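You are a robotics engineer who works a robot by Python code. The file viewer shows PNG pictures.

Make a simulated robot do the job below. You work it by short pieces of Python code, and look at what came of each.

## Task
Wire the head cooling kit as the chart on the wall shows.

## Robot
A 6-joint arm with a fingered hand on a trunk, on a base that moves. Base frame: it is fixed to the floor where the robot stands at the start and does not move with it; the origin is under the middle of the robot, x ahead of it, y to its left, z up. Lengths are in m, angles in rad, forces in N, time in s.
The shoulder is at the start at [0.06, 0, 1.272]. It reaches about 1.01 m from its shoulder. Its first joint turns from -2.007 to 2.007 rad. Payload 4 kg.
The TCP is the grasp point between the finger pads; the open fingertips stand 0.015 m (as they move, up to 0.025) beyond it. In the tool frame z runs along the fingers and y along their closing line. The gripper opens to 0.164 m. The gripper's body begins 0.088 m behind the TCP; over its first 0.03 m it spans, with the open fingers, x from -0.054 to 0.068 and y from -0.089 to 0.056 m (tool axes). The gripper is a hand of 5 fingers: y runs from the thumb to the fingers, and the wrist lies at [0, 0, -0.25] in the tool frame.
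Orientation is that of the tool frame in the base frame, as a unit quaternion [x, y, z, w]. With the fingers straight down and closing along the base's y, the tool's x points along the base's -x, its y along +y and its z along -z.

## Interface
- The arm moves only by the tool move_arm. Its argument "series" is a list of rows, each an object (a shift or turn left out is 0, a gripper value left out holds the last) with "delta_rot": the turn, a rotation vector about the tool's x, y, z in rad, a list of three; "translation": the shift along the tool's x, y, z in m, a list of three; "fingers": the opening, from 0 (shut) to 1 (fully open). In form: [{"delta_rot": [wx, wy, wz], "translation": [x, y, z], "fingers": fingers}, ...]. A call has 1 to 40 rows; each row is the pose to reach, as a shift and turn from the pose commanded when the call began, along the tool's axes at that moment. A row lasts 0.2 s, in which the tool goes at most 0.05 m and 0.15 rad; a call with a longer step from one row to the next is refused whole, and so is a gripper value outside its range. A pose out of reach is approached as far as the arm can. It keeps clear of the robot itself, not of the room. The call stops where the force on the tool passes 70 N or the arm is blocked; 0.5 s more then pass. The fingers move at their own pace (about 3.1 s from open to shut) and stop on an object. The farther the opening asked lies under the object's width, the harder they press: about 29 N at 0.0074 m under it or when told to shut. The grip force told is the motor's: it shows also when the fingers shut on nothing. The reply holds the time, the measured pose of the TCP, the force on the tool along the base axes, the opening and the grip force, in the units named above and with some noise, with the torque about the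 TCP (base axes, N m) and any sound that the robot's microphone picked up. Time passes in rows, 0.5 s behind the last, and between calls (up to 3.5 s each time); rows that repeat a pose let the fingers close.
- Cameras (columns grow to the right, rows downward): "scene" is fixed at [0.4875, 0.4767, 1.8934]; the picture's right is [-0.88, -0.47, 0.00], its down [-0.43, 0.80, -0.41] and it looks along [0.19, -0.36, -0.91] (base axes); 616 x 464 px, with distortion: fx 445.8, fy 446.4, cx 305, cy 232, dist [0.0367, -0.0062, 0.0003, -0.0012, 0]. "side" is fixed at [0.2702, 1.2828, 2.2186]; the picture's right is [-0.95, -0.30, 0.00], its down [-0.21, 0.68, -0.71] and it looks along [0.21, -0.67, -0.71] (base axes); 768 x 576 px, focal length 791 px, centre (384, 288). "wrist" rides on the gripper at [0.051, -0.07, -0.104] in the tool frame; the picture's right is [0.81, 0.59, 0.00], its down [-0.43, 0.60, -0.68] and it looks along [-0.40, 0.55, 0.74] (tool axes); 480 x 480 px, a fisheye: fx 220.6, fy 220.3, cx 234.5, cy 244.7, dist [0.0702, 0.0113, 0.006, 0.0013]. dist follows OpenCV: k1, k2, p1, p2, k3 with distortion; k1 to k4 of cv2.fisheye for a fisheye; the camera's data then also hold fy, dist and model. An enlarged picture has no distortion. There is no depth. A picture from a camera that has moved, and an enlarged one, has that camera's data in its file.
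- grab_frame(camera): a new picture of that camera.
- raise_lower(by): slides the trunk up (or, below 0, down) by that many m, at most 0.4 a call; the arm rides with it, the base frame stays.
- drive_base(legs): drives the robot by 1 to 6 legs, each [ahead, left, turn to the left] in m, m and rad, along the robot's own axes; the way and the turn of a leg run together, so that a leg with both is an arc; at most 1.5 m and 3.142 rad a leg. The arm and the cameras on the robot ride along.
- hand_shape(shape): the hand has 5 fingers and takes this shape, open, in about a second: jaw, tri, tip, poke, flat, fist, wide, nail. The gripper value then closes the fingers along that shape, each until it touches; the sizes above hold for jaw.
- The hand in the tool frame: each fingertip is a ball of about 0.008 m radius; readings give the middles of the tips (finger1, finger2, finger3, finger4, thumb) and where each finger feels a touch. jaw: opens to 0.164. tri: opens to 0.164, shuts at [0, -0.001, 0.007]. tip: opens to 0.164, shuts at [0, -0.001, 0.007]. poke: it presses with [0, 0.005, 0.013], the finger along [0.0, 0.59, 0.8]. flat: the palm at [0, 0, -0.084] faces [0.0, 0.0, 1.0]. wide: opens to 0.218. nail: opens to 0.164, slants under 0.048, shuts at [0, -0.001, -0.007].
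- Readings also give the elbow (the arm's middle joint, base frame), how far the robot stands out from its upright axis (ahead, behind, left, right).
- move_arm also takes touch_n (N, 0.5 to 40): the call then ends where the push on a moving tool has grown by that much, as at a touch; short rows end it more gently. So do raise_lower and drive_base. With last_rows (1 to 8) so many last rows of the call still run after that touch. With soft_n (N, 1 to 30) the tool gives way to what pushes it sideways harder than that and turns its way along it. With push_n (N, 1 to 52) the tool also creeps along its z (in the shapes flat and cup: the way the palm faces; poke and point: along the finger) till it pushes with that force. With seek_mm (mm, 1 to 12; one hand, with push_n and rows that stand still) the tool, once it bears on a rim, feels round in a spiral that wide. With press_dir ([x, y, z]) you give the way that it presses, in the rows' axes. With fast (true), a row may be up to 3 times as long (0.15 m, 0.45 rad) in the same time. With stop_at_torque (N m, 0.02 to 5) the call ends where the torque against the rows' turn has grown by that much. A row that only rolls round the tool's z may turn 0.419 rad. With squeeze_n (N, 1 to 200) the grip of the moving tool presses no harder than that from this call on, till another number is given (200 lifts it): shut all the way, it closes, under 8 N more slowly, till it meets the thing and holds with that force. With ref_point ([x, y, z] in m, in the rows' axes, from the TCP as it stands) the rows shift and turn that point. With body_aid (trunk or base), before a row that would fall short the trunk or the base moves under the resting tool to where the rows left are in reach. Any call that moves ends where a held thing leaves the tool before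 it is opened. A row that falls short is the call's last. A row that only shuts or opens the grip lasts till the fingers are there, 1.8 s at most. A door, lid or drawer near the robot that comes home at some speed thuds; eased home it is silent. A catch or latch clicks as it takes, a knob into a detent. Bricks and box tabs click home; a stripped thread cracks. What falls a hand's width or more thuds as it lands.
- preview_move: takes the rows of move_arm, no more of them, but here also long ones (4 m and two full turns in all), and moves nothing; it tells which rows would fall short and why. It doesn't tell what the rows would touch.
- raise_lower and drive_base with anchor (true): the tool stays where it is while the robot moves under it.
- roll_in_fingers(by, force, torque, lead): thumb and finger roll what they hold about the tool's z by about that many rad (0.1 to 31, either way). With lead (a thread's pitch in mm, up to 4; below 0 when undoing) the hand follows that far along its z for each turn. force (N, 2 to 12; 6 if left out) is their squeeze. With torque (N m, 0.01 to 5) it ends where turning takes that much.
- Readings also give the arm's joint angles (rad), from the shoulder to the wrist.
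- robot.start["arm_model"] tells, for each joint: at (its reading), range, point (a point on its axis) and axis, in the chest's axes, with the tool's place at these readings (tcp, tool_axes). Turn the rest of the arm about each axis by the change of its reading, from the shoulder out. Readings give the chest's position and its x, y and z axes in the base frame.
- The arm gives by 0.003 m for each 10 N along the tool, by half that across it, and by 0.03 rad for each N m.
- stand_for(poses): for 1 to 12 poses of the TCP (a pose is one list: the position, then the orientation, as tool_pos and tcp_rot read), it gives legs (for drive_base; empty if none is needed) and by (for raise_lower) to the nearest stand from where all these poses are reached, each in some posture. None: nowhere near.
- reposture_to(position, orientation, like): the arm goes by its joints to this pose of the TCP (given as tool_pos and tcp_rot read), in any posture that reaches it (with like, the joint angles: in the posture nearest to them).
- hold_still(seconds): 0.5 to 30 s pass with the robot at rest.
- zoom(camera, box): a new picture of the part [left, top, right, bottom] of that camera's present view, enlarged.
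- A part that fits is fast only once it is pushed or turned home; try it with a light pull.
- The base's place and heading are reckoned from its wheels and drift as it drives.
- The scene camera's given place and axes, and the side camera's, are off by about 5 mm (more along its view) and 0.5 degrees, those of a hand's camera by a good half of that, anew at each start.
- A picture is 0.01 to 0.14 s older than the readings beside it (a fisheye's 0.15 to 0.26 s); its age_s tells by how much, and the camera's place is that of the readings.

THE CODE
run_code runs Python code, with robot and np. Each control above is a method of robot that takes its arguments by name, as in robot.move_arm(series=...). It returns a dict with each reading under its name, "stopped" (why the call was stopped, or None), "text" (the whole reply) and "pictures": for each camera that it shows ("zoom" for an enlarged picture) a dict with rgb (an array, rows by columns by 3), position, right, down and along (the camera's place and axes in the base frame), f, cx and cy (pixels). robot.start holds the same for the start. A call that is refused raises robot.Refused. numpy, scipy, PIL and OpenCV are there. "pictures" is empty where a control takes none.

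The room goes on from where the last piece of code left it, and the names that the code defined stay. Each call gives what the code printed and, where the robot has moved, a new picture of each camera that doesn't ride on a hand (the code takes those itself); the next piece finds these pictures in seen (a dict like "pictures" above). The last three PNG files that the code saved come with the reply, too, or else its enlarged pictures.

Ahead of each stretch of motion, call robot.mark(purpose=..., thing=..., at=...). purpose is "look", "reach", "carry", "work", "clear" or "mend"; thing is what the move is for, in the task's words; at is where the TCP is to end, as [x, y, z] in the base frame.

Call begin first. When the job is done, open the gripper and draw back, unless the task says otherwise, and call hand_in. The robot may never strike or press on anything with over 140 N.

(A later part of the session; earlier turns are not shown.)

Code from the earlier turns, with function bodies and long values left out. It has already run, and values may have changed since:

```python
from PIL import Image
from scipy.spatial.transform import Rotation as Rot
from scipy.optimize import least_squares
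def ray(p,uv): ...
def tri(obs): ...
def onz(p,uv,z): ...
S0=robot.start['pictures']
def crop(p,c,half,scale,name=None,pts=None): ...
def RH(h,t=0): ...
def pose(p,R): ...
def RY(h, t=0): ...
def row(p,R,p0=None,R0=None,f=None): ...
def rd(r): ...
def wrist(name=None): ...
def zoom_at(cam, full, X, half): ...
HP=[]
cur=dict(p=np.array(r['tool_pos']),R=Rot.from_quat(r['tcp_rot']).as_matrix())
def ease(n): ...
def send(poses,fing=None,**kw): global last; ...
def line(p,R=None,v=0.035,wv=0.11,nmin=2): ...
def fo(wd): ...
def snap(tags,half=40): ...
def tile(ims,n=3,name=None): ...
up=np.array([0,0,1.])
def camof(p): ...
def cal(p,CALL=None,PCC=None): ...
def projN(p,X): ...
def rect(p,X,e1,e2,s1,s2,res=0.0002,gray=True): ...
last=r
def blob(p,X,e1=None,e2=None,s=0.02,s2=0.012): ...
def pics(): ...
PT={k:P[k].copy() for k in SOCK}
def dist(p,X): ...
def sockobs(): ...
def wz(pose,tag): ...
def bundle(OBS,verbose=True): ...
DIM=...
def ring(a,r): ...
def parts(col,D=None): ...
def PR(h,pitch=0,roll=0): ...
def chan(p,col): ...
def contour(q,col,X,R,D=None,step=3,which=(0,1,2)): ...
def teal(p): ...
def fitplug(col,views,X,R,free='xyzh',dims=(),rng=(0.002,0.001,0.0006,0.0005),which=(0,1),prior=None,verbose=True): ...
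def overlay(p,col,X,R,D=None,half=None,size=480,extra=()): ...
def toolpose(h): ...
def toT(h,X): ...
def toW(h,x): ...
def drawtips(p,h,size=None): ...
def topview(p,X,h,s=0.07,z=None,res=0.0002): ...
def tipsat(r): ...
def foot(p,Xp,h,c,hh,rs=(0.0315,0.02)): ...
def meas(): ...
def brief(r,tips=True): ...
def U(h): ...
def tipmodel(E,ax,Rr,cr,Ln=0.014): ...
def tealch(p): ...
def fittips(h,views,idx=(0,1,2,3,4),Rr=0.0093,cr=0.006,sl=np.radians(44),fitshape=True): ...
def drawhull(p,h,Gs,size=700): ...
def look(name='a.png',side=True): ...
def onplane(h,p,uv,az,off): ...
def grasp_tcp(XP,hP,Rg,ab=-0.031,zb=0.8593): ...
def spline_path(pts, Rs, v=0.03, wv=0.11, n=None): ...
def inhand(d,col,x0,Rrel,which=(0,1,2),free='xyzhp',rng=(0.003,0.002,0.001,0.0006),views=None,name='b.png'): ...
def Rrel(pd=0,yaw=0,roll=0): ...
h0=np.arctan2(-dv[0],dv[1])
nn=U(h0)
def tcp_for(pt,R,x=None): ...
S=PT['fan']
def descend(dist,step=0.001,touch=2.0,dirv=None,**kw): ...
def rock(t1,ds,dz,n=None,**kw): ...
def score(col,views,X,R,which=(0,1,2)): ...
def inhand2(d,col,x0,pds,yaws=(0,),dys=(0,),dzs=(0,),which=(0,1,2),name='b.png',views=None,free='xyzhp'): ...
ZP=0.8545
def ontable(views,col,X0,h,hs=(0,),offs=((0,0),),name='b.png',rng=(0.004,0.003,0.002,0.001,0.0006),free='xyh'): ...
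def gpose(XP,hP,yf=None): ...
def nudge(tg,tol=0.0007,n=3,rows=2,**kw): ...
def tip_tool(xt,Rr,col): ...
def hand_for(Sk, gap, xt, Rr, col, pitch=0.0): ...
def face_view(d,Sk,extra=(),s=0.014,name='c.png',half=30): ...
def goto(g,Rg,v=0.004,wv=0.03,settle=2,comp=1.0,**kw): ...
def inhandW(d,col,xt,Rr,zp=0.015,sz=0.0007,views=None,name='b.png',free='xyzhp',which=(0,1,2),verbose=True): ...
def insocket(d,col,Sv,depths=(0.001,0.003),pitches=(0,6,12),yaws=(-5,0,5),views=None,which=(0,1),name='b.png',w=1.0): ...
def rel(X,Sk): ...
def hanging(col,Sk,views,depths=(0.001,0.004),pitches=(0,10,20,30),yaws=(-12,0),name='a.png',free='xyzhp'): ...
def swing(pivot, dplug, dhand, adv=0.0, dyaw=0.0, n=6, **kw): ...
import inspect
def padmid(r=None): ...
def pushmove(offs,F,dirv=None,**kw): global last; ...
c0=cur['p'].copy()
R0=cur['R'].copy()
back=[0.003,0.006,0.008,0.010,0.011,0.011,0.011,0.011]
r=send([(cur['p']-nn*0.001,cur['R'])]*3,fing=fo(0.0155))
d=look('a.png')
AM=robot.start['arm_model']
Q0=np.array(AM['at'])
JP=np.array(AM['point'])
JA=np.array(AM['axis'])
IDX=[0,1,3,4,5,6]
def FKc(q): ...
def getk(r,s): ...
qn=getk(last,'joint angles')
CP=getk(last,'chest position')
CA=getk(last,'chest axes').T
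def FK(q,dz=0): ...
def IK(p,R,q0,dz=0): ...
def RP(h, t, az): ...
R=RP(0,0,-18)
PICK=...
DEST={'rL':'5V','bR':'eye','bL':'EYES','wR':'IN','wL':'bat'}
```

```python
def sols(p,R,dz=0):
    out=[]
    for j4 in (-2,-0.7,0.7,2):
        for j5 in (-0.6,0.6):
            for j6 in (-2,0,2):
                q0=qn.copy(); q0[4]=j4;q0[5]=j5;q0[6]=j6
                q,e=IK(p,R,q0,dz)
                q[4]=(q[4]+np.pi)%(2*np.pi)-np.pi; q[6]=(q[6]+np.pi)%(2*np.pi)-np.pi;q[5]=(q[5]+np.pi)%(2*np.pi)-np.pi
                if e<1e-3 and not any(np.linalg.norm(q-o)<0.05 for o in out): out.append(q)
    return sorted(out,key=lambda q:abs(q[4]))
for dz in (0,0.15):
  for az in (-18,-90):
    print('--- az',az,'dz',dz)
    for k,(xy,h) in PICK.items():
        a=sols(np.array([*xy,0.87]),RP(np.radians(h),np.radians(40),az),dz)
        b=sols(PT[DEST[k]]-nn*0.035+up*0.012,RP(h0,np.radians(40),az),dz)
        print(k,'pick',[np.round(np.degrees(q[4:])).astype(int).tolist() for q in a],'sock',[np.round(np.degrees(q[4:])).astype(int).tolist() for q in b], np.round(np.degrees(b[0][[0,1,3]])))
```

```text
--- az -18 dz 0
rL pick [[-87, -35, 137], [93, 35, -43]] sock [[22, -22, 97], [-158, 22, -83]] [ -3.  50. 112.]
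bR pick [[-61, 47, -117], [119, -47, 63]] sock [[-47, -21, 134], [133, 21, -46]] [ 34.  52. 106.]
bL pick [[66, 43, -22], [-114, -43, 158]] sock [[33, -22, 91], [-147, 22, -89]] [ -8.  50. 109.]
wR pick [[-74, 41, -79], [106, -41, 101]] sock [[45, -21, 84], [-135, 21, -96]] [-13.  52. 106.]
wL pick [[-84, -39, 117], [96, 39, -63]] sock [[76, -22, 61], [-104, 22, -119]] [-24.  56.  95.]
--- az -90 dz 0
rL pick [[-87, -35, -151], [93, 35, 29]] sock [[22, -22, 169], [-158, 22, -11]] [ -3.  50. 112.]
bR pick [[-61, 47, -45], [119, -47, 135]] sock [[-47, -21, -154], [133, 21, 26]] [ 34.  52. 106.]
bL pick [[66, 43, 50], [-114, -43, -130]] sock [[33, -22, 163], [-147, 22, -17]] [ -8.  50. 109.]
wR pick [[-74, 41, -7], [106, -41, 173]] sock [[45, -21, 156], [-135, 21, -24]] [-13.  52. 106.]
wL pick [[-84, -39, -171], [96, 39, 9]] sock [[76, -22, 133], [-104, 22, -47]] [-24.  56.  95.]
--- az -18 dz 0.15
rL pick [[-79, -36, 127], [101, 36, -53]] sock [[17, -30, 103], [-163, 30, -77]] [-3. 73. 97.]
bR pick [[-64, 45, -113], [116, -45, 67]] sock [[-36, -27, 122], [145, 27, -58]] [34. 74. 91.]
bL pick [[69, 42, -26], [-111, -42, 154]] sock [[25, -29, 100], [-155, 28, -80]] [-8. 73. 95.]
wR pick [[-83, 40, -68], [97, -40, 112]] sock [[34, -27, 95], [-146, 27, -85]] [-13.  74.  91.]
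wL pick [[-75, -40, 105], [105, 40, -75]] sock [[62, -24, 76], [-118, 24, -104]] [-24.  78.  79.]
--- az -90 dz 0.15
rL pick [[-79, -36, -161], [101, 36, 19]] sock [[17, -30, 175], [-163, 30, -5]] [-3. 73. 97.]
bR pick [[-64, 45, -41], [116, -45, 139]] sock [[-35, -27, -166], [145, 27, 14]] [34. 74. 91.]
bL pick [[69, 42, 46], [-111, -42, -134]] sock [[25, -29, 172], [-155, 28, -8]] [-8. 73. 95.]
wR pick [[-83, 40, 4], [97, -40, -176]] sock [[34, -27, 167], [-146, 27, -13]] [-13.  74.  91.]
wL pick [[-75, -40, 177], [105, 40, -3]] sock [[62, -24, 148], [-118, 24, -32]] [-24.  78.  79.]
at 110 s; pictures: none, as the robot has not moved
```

```python
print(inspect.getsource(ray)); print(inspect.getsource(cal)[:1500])
p,R=toolpose(d)
def hit(pic,uv,az,side):
    q=cal(pic); dd=ray(q,uv); 
    if isinstance(dd,tuple): dd=dd[1]
    o=(q['position']-p)@R; dt=np.array(dd)@R
    a=np.radians(az); er=np.array([np.cos(a),np.sin(a),0]); et=np.array([-np.sin(a),np.cos(a),0])
    s=np.sign(o@et)*side; t=(s-o@et)/(dt@et); X=o+t*dt
    return np.round([X@er,X[2]],4)
print('f2 PIP',hit(d['zs'],(1122-768,272),54,0.008),'DIP',hit(d['zs'],(1152-768,322),54,0.008))
print('thumb PIP',hit(d['zs'],(1347-768,326),-90,0.008),'DIP',hit(d['zs'],(1290-768,344),-90,0.008))
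k=d['zt']['rgb'].shape[0]/768
print('f1 ?',hit(d['zt'],(622*k,68*k),-18,0.008),'f1 DIP',hit(d['zt'],(390*k,8*k),-18,0.008),'thumb DIP',hit(d['zt'],(68*k,65*k),-90,0.008))
zz=zoom_at('side',S0['side'],toW(d,[0,0.0,-0.02]),48)
Image.fromarray(zz['rgb']).resize((1152,864),Image.BICUBIC).save('a.png')
Image.fromarray(d['w']['rgb']).resize((960,960),Image.BICUBIC).save('b.png')
```

```text
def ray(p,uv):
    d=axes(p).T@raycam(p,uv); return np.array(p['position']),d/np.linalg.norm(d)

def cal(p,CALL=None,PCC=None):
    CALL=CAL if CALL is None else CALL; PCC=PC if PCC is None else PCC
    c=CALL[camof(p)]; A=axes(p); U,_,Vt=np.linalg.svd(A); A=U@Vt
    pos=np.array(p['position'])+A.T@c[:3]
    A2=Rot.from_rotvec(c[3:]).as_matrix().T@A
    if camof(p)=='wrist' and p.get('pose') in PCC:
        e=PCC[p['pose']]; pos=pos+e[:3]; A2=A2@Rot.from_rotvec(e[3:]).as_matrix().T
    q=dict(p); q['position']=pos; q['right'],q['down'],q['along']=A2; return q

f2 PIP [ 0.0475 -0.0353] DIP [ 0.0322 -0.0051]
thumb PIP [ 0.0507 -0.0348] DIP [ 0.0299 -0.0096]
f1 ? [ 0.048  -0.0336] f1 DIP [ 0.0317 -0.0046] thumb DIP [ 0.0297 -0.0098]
at 110 s; pictures: a.png, b.png
```

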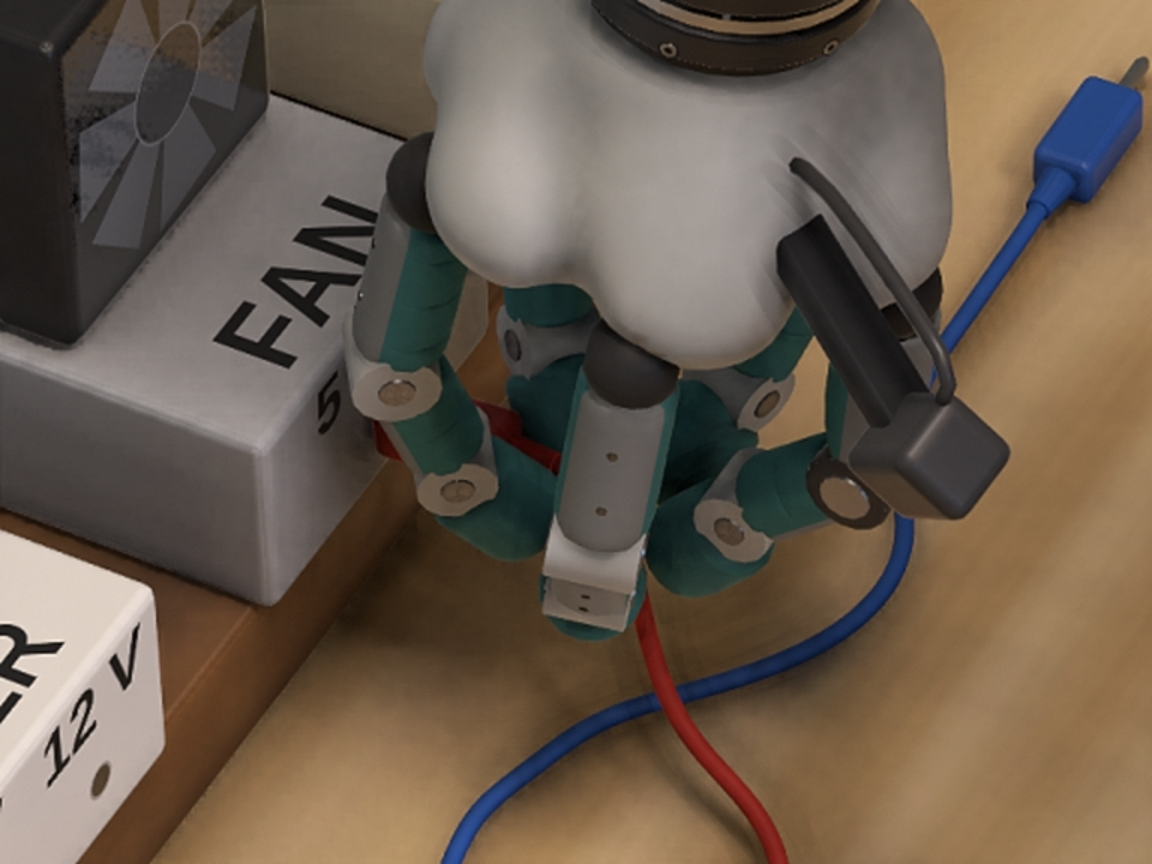

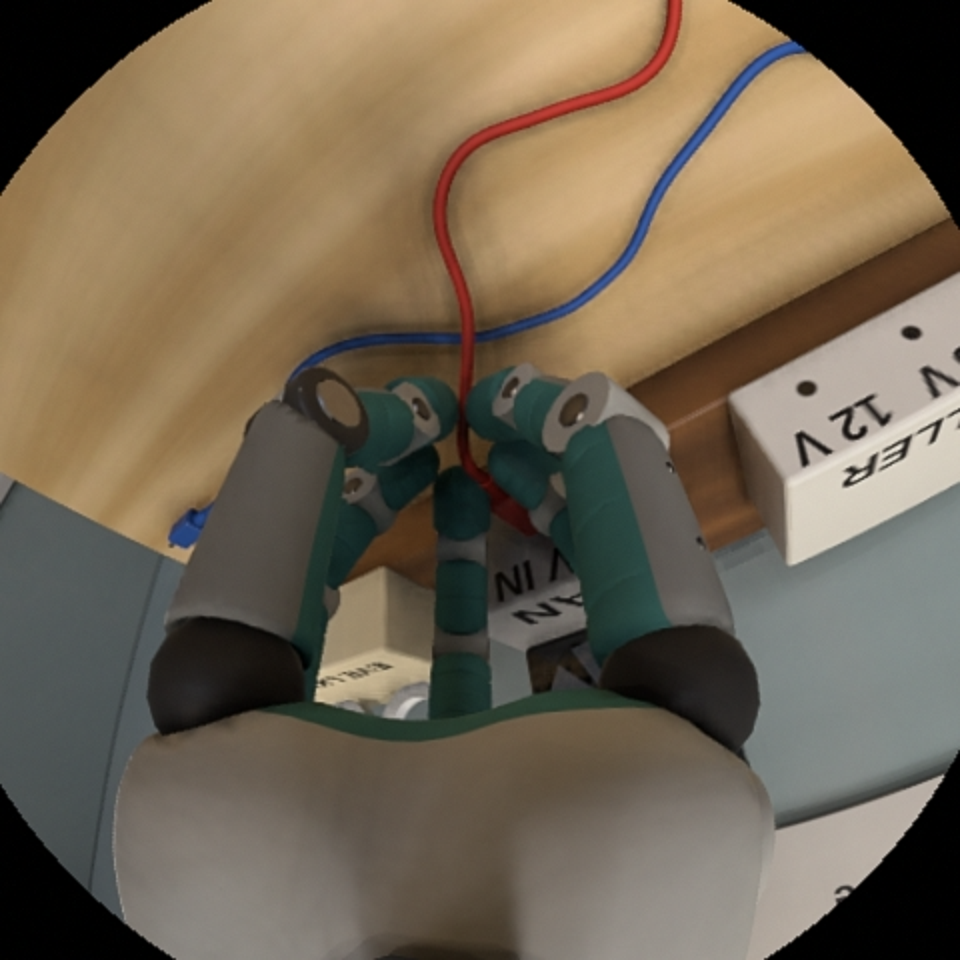

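```python
def fixedviews(X,hs=64,hc=52):
    return [zoom_at('side',S0['side'],X,hs),zoom_at('scene',S0['scene'],X,hc)]
vs=fixedviews(np.array([0.67,0.41,0.855]))
tile([v['rgb'] for v in vs],2,'a.png')
```

```text
at 110 s; pictures: a.png
```

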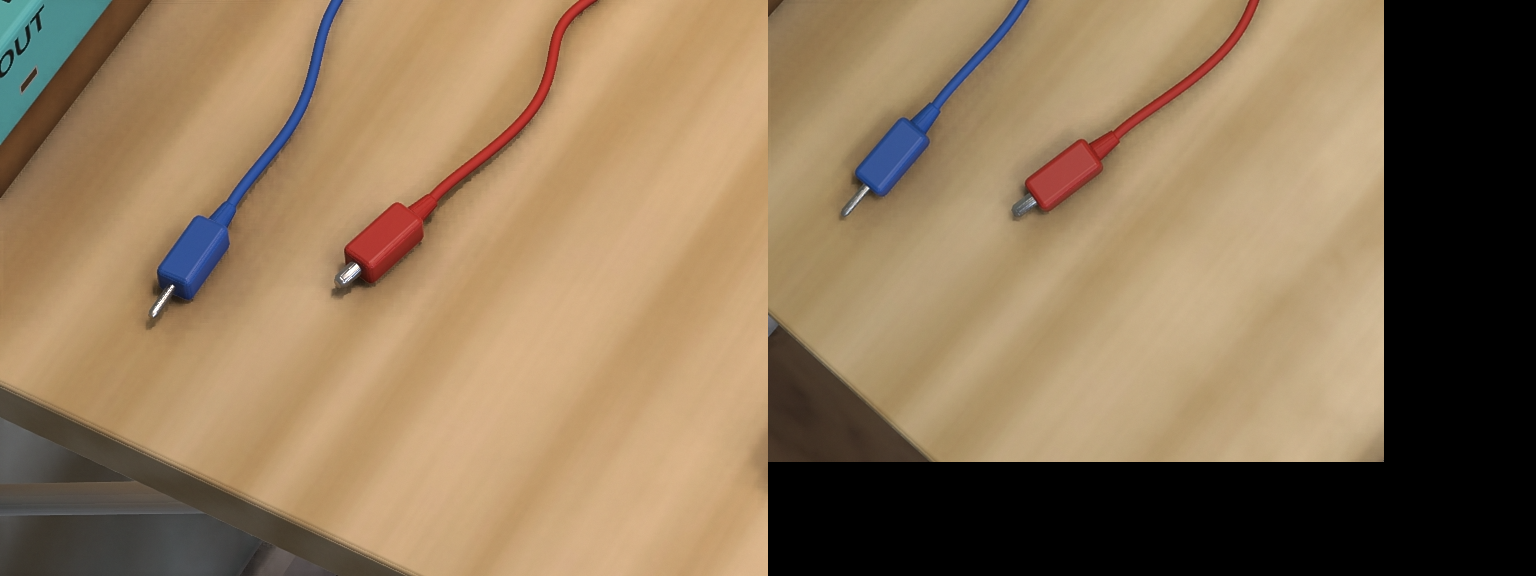

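```python
print(DIM)
def guess(v,uvf,uvr):
    a=onz(cal(v),uvf,ZP); b=onz(cal(v),uvr,ZP); return a,np.arctan2(a[1]-b[1],a[0]-b[0])
a,h=guess(vs[0],(357,268),(430,203)); print(a,np.degrees(h))
XrL,hrL=ontable(vs,'red',a,h,hs=(0,),name='b.png')
a,h=guess(vs[0],(172,287),(230,208)); print(a,np.degrees(h))
XbL,hbL=ontable(vs,'blue',a,h,hs=(0,),name=None)
X_,R_,D_=fitplug('blue',vs,XbL,PR(hbL),free='xyzh',dims=('L','W','H'),rng=(0.001,0.0006,0.0005))
tile([overlay(v,'blue',X_,R_) for v in vs],3,'c.png')
```

```text
{'red': {'L': 0.0272, 'W': 0.0135, 'H': 0.0114, 'pin': 0.0095, 'pr': 0.00275, 't0': 0.0038, 't1': 0.0026, 'tl': 0.0103}, 'blue': {'L': 0.028, 'W': 0.013, 'H': 0.012, 'pin': 0.014, 'pr': 0.00175}, 'white': {'L': 0.028, 'W': 0.013, 'H': 0.012, 'pin': 0.0066, 'pw': 0.0083, 'ph': 0.0025}}
[0.6895 0.4123 0.8545] 65.87848353414367
on table [0.69   0.4115 0.8545] 66.1 score 77.8
[0.7478 0.4383 0.8545] 79.3196055654297
on table [0.7479 0.4379 0.8545] 80.1 score 84.4
blue X [0.7482 0.4375 0.8537] h,pitch,roll [79.98 -0.    0.  ] n [82, 82] med 0.22 {'L': np.float64(0.02741), 'W': np.float64(0.01316), 'H': np.float64(0.01156)}
at 110 s; pictures: b.png, c.png
```

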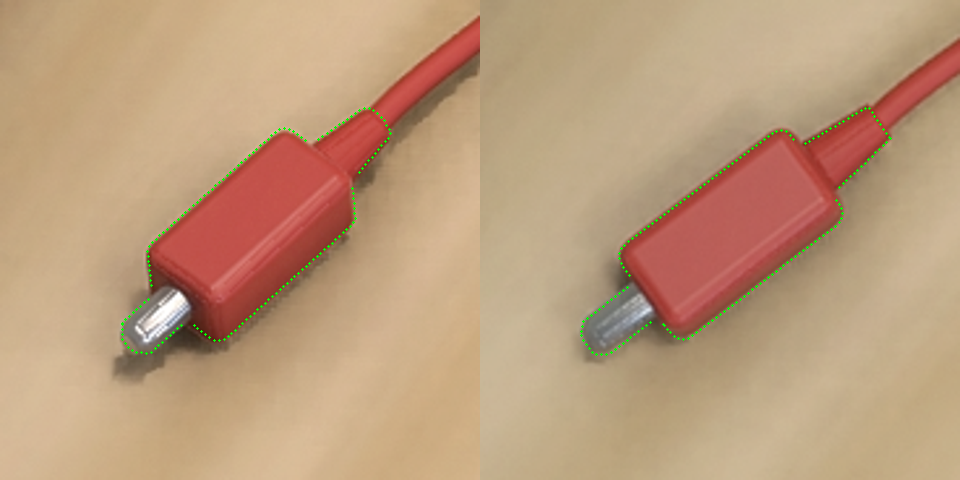

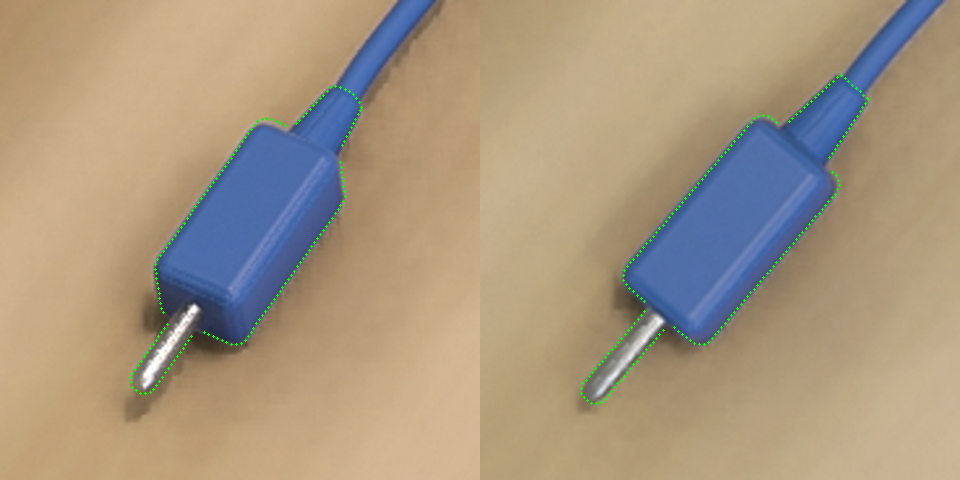

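```python
for c in ('blue','white'):
    DIM[c].update({k:DIM['red'][k] for k in ('L','W','H','t0','t1','tl')})
LEAN=np.radians(-6); ZPAD=0.859
def PADW(w): 
    r=(w+0.016)/2; return np.array([0,r*0.809,0.007])
def pregrasp(XP,hP,col,dz=0.0,dd=0.006,w=0.032):
    R=RY(hP,LEAN); pad=XP-U(hP)*(DIM[col]['L']+dd); pad[2]=ZPAD+dz
    return pad-R@PADW(w),R
def sync():
    # take the measured pose as the commanded one (only in free air)
    cur['p'],cur['R']=meas()
sync()
c0=cur['p'].copy(); R0=cur['R'].copy()
g,Rg=pregrasp(XrL,hrL,'red',dz=0.016)
robot.mark(purpose='clear',thing='red plug in the FAN socket',at=[float(v) for v in c0-nn*0.015+up*0.03])
ps=[(c0-nn*0.004,R0),(c0-nn*0.009,R0),(c0-nn*0.012+up*0.004,R0),(c0-nn*0.015+up*0.016,R0),(c0-nn*0.017+up*0.032,R0)]
r=send(ps,fing=[fo(w) for w in (0.023,0.032,0.032,0.032,0.032)]); brief(r,False)
robot.mark(purpose='reach',thing='free plug of the red lead',at=[float(v) for v in g])
mid=(cur['p']+g)/2; mid[2]=0.955; mid[0]=0.675
ps=spline_path([mid,g+[0,-0.005,0.025],g],[RY((h0+hrL)/2,0),Rg,Rg],v=0.032); ps+=[ps[-1]]*2
print(len(ps)); r=send(ps); brief(r); print(g)
d=look('a.png')
X_,h_=ontable([d['zt']],'red',XrL,hrL,name='b.png')
```

```text
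t 111.6 stop None p [0.6814, 0.0513, 0.9329] h -10.35 tilt 9.93 roll 0.08 F [-0.5, -0.6, -0.6] T [0.0, -0.01, -0.01] w 0.0315 ff 0.0
16
t 114.9 stop None p [0.6698, 0.3658, 0.8825] h 66.07 tilt -6.07 roll -0.11 F [-0.3, 0.6, 0.1] T [0.0, 0.0, 0.0] w 0.0315 ff 0.1
  tips [[0.0232, -0.0078, 0.0051], [0.0136, 0.0205, 0.0069], [-0.014, 0.02, 0.0067], [-0.0224, -0.0071, 0.0064], [-0.001, -0.0237, 0.0072]]
   mean force: [0.27, 0.37, -0.37]
[0.669  0.3642 0.884 ]
on table [0.6889 0.4103 0.8545] 66.2 score 42.5
at 115 s; pictures: scene, side, a.png, b.png
```

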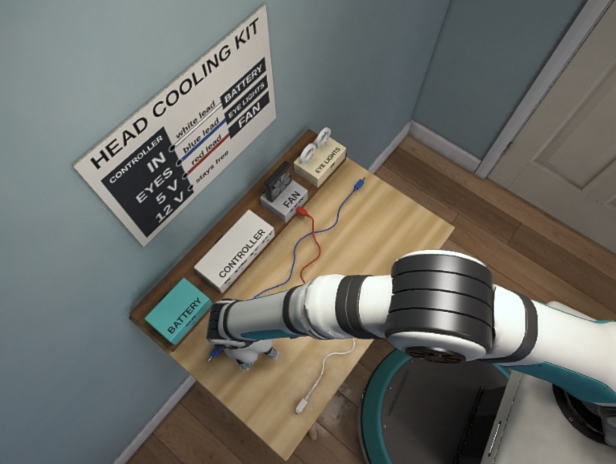

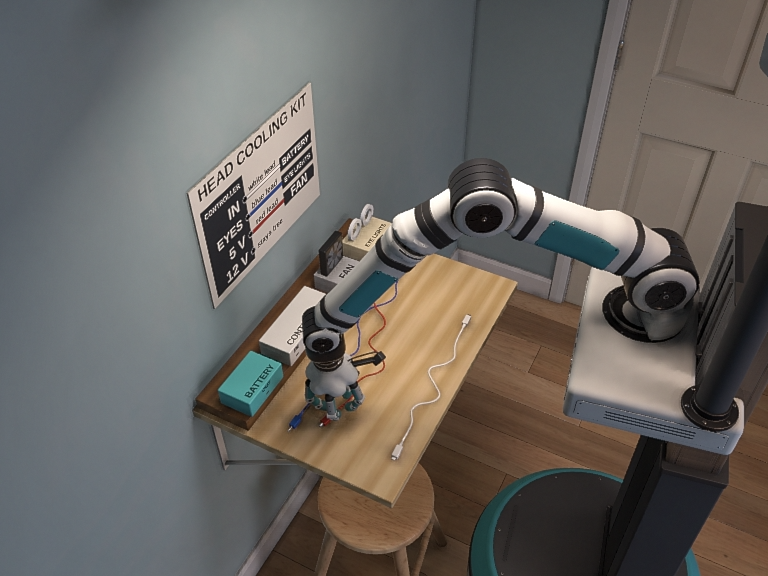

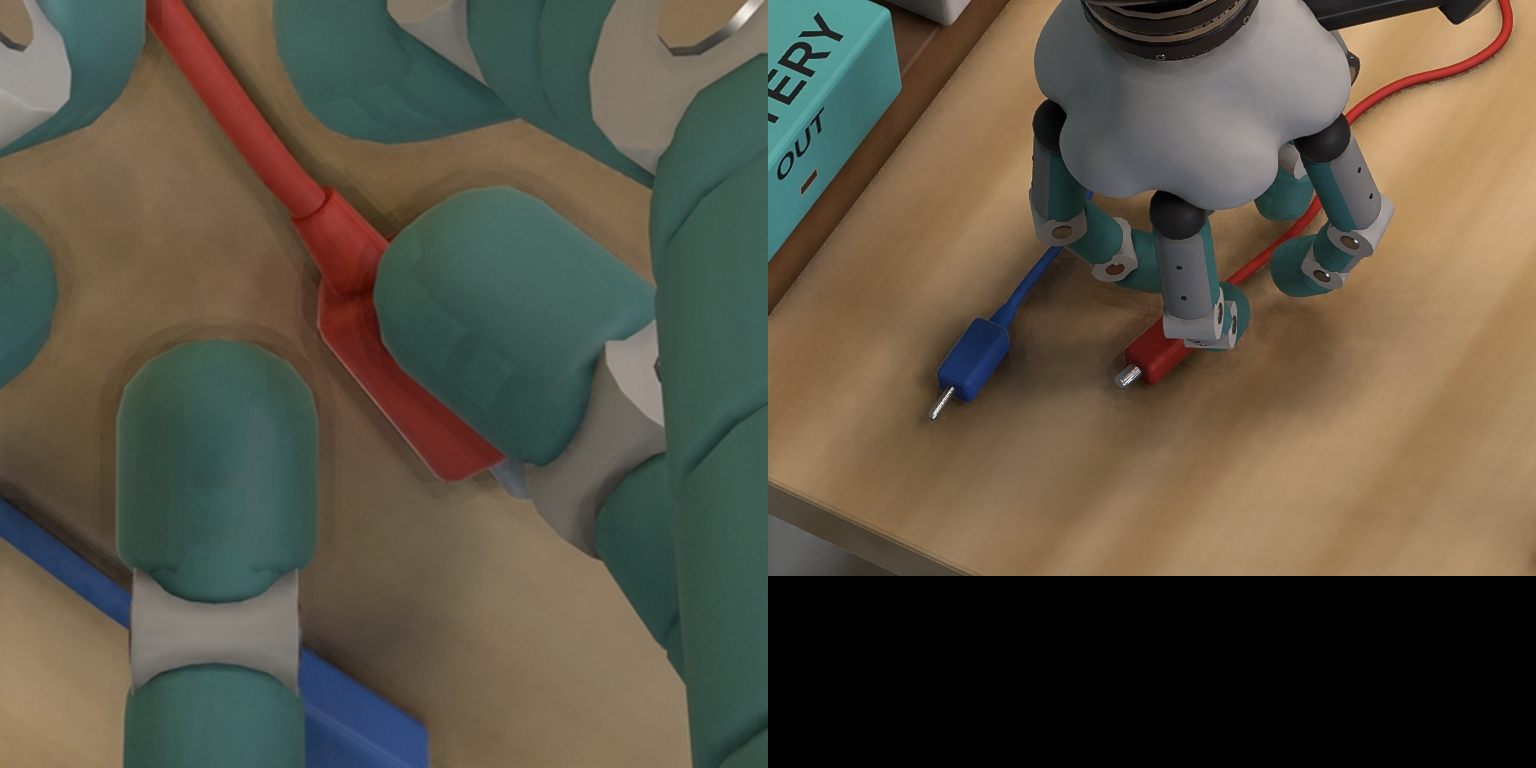

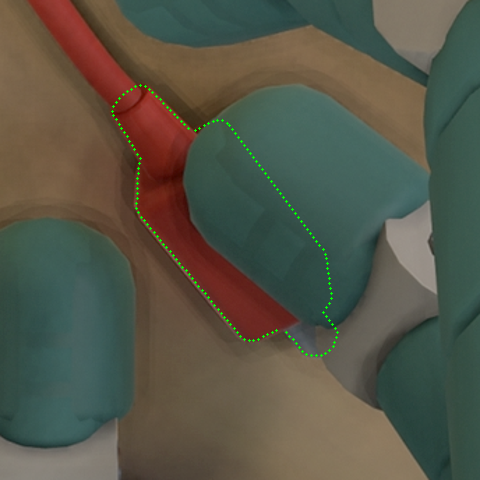

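```python
XrL,hrL=X_,h_
g,Rg=pregrasp(XrL,hrL,'red',dz=0.004,dd=0.0065)
robot.mark(purpose='reach',thing='free plug of the red lead',at=[float(v) for v in g-up*0.004])
p,R=meas(); err=p-cur['p']
ps=line(g-err,Rg,v=0.006); ps+=[(g-err-up*0.001*i,Rg) for i in range(1,10)]
c0=g-err
r=send(ps,touch_n=2.0); brief(r)
cur['R']=Rg
print('pad',padmid())
d=look('a.png')
X_,h_=ontable([d['zt']],'red',XrL,hrL,name='b.png'); print('in tool',toT(d,X_),'rear',toT(d,X_-U(h_)*0.0272))
```

```text
t 117.4 stop stopped in row 10: the force on the tool changed by as much as was asked; the commanded pose now lies on the row's line, as far along as the tool got p [0.6664, 0.3625, 0.8672] h 66.06 tilt -5.93 roll -0.2 F [0.4, 0.1, 0.5] T [0.0, -0.01, -0.01] w 0.0317 ff 0.0
  tips [[0.0232, -0.0078, 0.0051], [0.0132, 0.0194, 0.006], [-0.0139, 0.0183, 0.0061], [-0.0224, -0.0071, 0.0064], [-0.001, -0.0237, 0.0072]]
   touch: [-, [0.0088, 0.0207, 0.016], -, -, -]
   stopped in row 10: the force on the tool changed by as much as was asked; the commanded pose now lies on the row's line, as far along as the tool got
pad [0.6741 0.3789 0.8592]
on table [0.6883 0.4099 0.8545] 66.3 score 46.5
in tool [-0.0007  0.0532  0.0072] rear [-0.0008  0.0262  0.0101]
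at 117 s; pictures: scene, side, a.png, b.png
```

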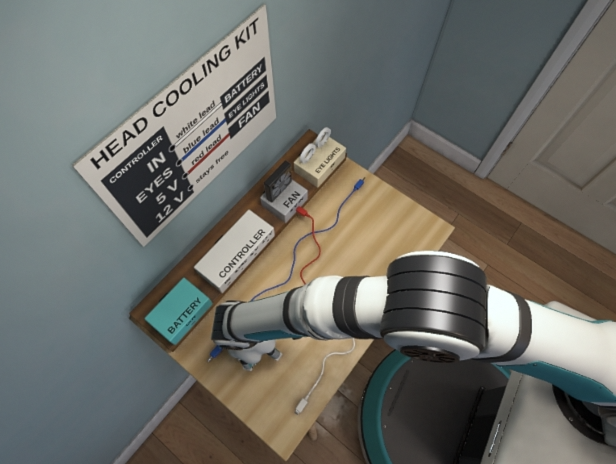

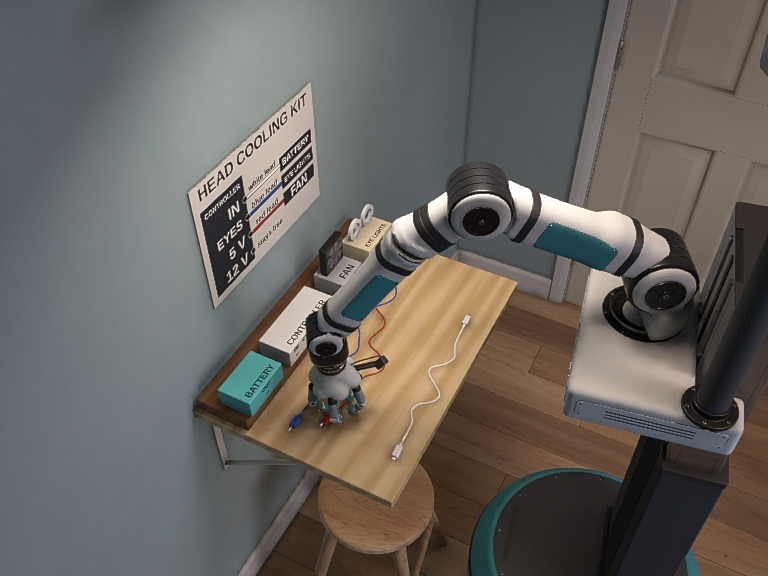

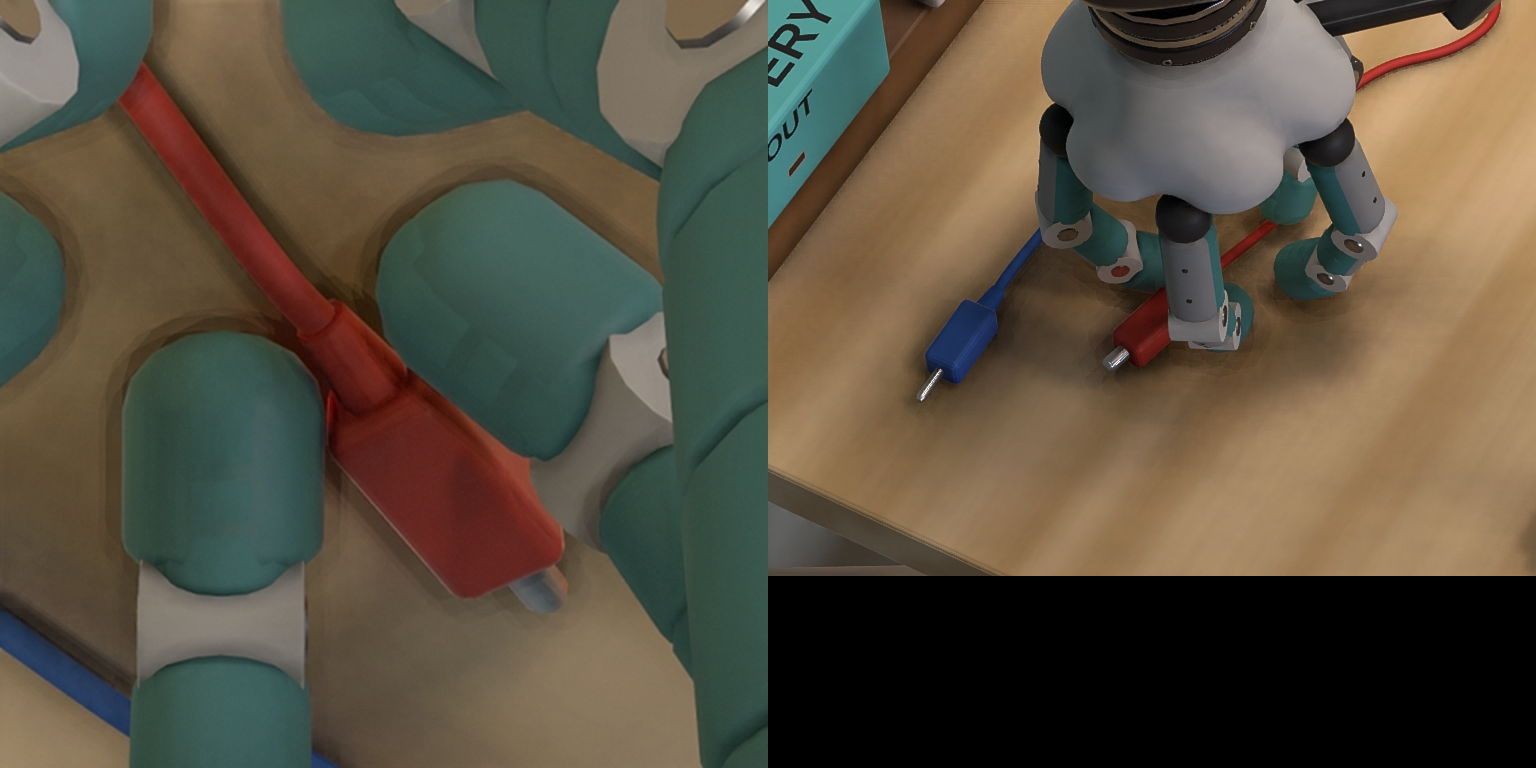

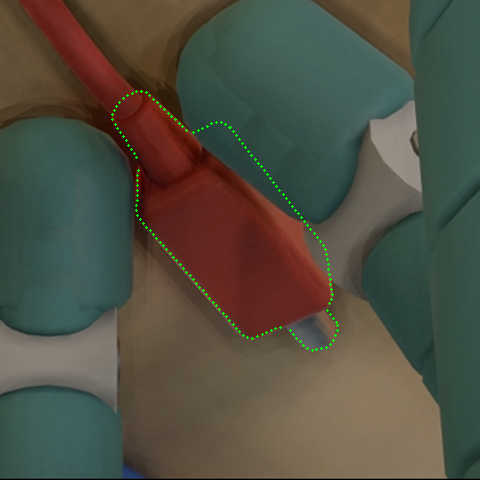

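```python
def pinch(h,adv=0.0085,w0=0.032,w1=0.014,dz=0.0):
    c0=cur['p'].copy(); R0=cur['R'].copy(); n=5
    ws=[w0+(w1-w0)*(i+1)/n for i in range(n)]+[w1]*2
    ss=[0.3,0.5,0.7,0.88,1,1,1]
    return send([(c0+U(h)*adv*s+up*dz*s,R0) for s in ss],fing=[fo(w) for w in ws])
robot.mark(purpose='reach',thing='free plug of the red lead',at=[float(v) for v in meas()[0]+U(hrL)*0.0085])
r=pinch(hrL); brief(r); print('pad',padmid())
d=look('a.png')
xt,Rr,X_,Rp_=inhand2(d,'red',[0,0.047,0.008],pds=(-6,-12),dys=(0,0.003),which=(0,1))
```

```text
t 119.1 stop None p [0.67, 0.3685, 0.8668] h 66.06 tilt -5.93 roll -0.2 F [-0.5, -0.8, 0.0] T [0.02, -0.03, 0.01] w 0.016 ff 4.5
  tips [[0.0108, -0.0034, 0.0025], [0.0058, 0.0084, 0.0043], [-0.0073, 0.0089, 0.0045], [-0.0103, -0.0024, 0.0035], [0.0, -0.0123, 0.0051]]
   mean force: [0.09, -0.14, 0.09]
pad [0.674  0.3756 0.8615]
 score 38.6 in tool [0.0004 0.0485 0.0068] yaw -5.5 pitch down 3.0 | world [0.689  0.4121 0.855 ] [60.5 -8.9 -0.7]
 score 41.7 in tool [-0.0008  0.0509  0.0088] yaw -4.8 pitch down 1.5 | world [0.6909 0.4136 0.8527] [61.2 -7.4 -0.2]
 score 44.9 in tool [-0.0014  0.0522  0.01  ] yaw -4.4 pitch down 0.8 | world [0.692  0.4145 0.8515] [61.6 -6.7 -0.4]
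at 119 s; pictures: scene, side, a.png, b.png
```

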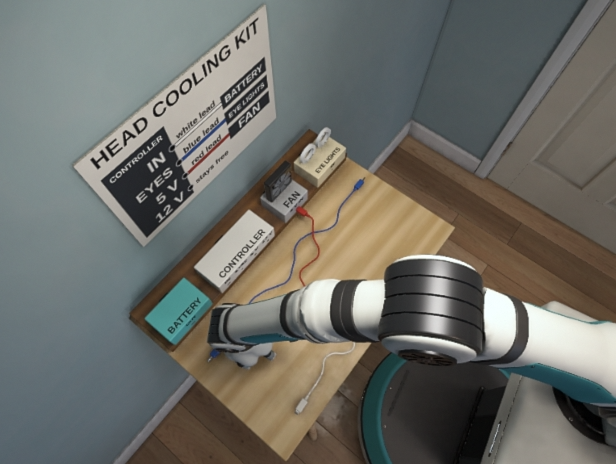

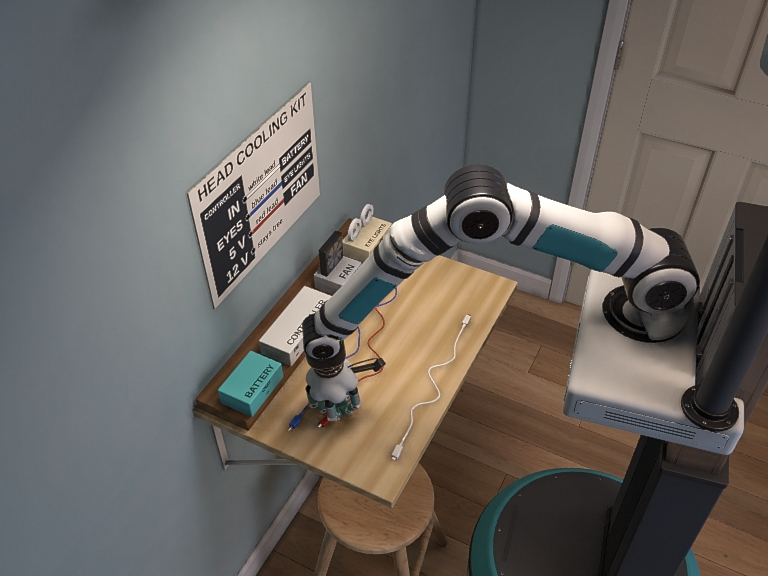

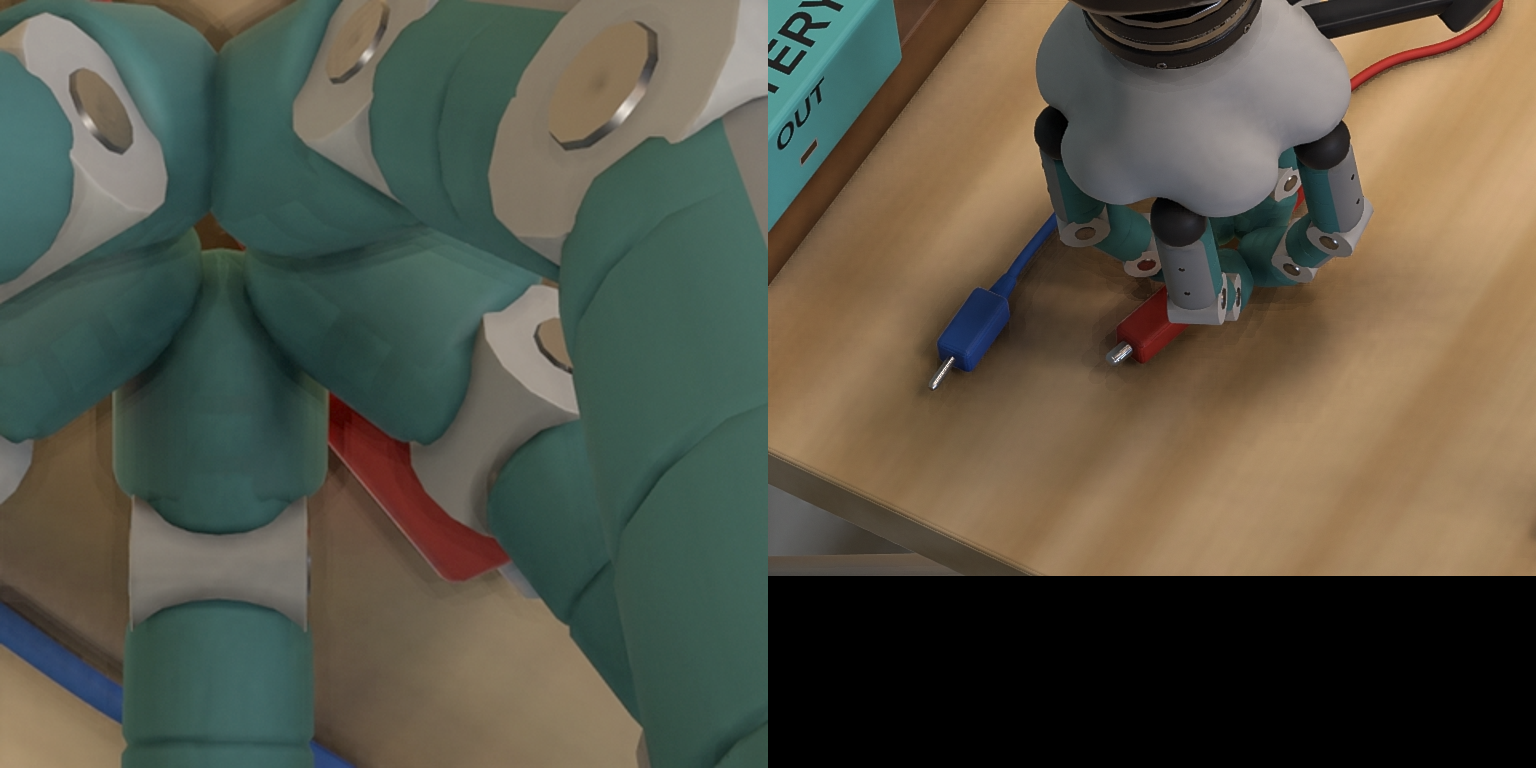

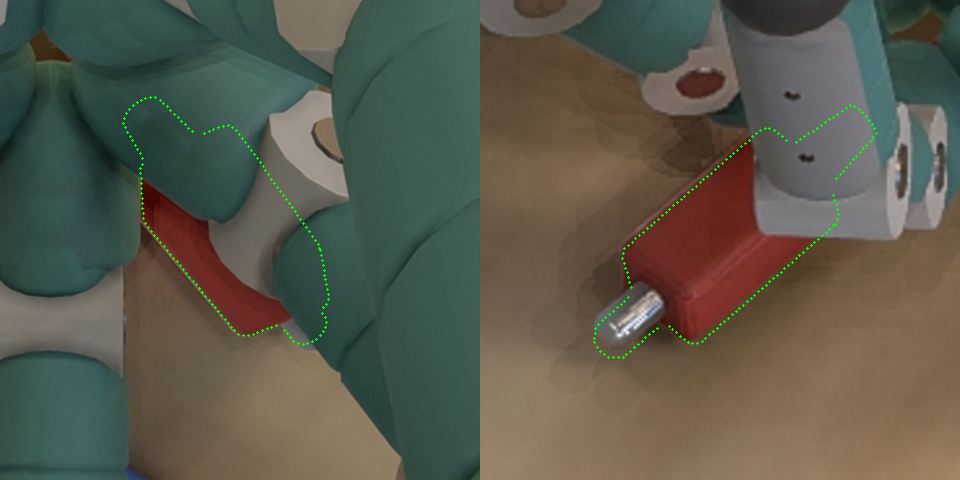

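```python
c0=cur['p'].copy(); R0=cur['R'].copy()
robot.mark(purpose='carry',thing='free plug of the red lead',at=[float(v) for v in meas()[0]+up*0.012])
r=send([(c0+up*z_,R0) for z_ in (0.002,0.006,0.010,0.012,0.012,0.012)]); brief(r)
d=look('a.png')
xt,Rr,X_,Rp_=inhand2(d,'red',[0,0.049,0.012],pds=(0,10,20),dzs=(0,0.005,0.01),which=(0,1))
```

```text
t 120.3 stop stopped in row 3: the held thing left the tool; the commanded pose is now the measured one p [0.6699, 0.3696, 0.8718] h 66.06 tilt -5.93 roll -0.2 F [1.0, 0.6, -0.5] T [-0.01, -0.04, -0.01] w 0.0142 ff 0.0
  tips [[0.0135, -0.0048, 0.006], [0.0078, 0.0125, 0.0061], [-0.0093, 0.0122, 0.0075], [-0.0137, -0.0046, 0.0056], [0.0004, -0.0152, 0.0073]]
   stopped in row 3: the held thing left the tool; the commanded pose is now the measured one
 score 41.9 in tool [-0.0023  0.053   0.0149] yaw -7.4 pitch down 7.6 | world [0.6928 0.4154 0.8515] [ 58.5 -13.5  -3.3]
 score 42.2 in tool [0.0001 0.0526 0.0101] yaw 5.8 pitch down -19.1 | world [0.6906 0.4165 0.8563] [71.8 13.2 -0.7]
 score 46.5 in tool [-0.0011  0.0536  0.0125] yaw -4.8 pitch down 2.3 | world [0.6921 0.4166 0.8538] [61.2 -8.2 -1.9]
at 120 s; pictures: scene, side, a.png, b.png
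```

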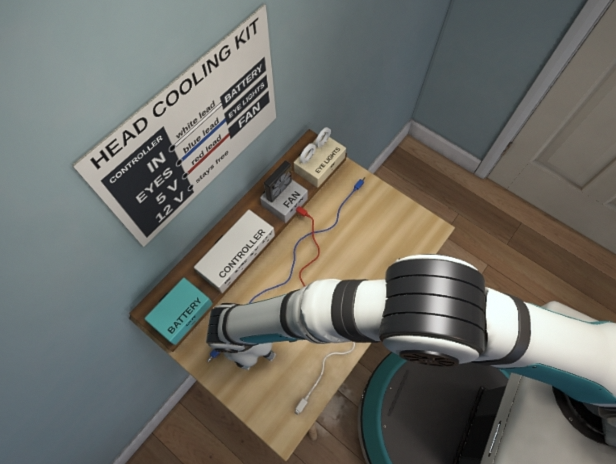

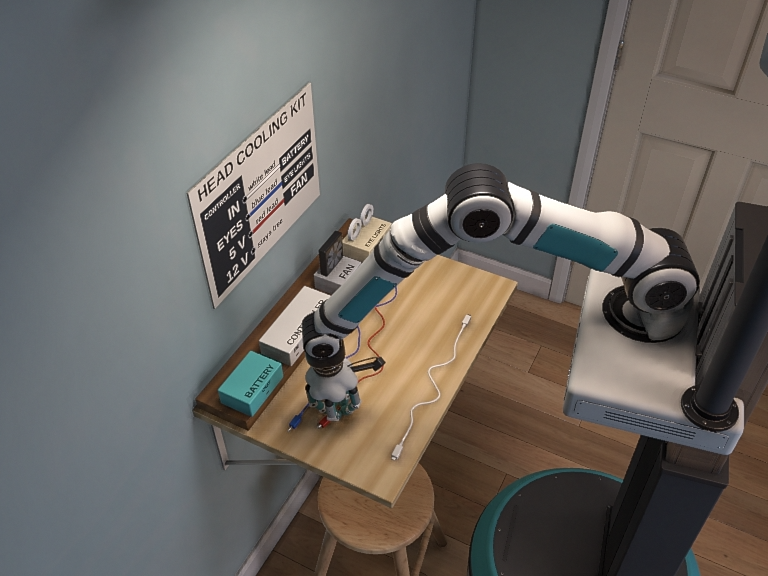

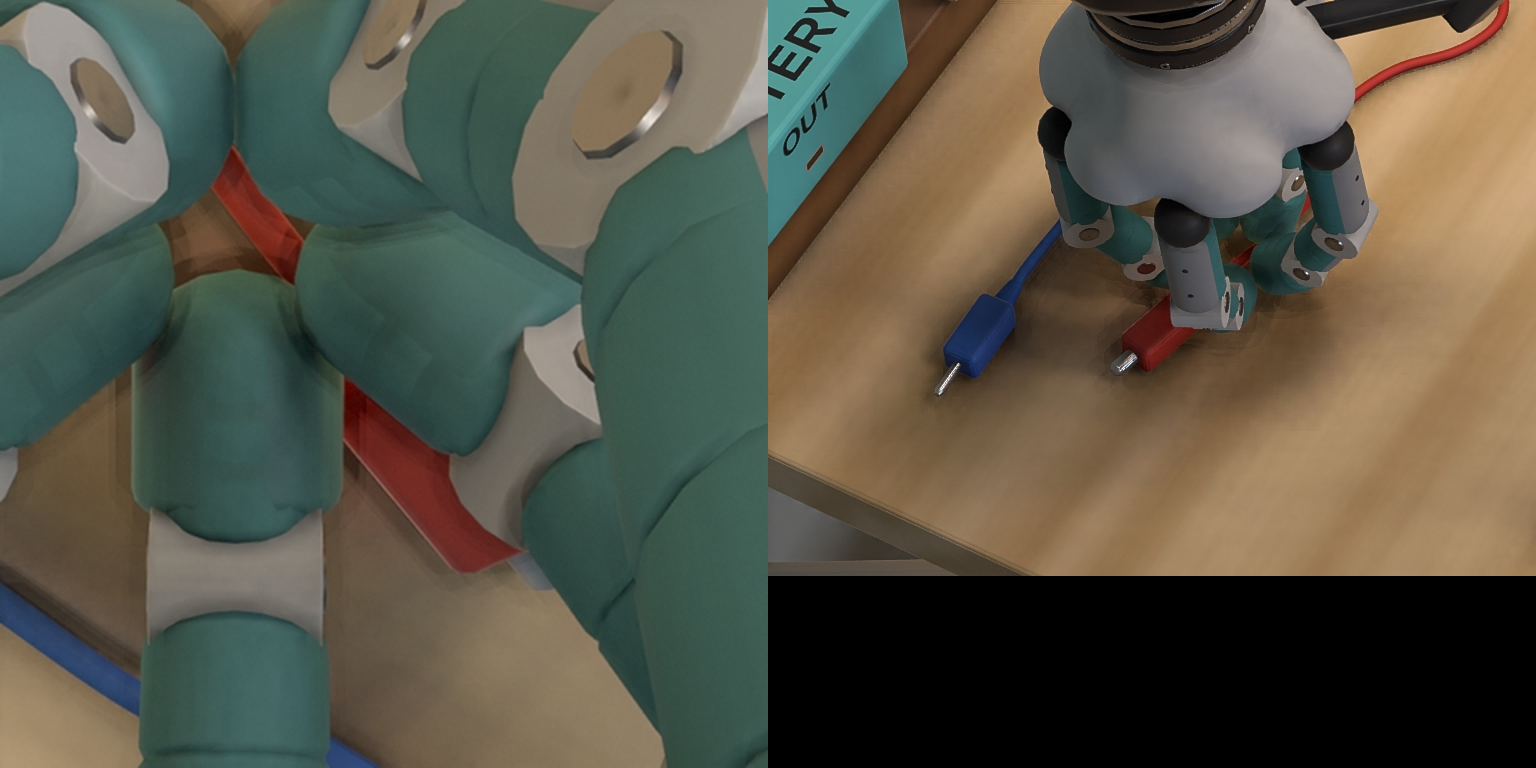

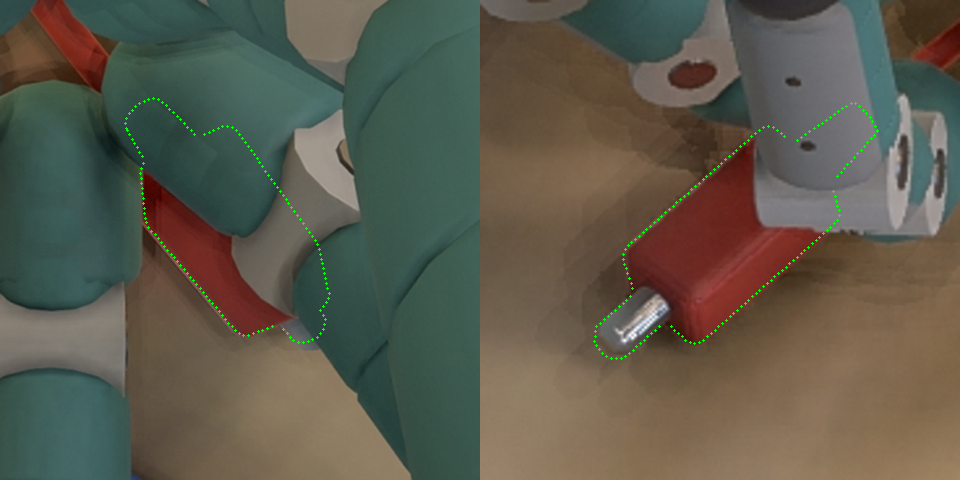

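```python
X1,h1=ontable([d['zs']],'red',[0.691,0.414],np.radians(64),hs=(-4,0,4),name=None)
X2_,h2=ontable([d['zt']],'red',[0.691,0.414],np.radians(64),hs=(-4,0,4),name=None)
X3_,h3=ontable([d['zt'],d['zs']],'red',[0.691,0.414],np.radians(64),hs=(-4,0,4),name='b.png')
print(toT(d,X2_))
for i,hp in enumerate(HP):
    rd_=hp['rd']
    if i<8: print(i,{k:rd_[k] for k in rd_ if k in ('shape','fingertips','width')} if isinstance(rd_,dict) else rd_)
```

```text
on table [0.6914 0.4168 0.8545] 65.3 score 27.2
on table [0.6918 0.4168 0.8545] 65.1 score 25.7
on table [0.6917 0.4168 0.8545] 65.2 score 52.6
[-0.0009  0.0536  0.0118]
0 {}
1 {}
2 {}
3 {}
4 {}
5 {}
6 {}
7 {}
at 120 s; pictures: b.png
```

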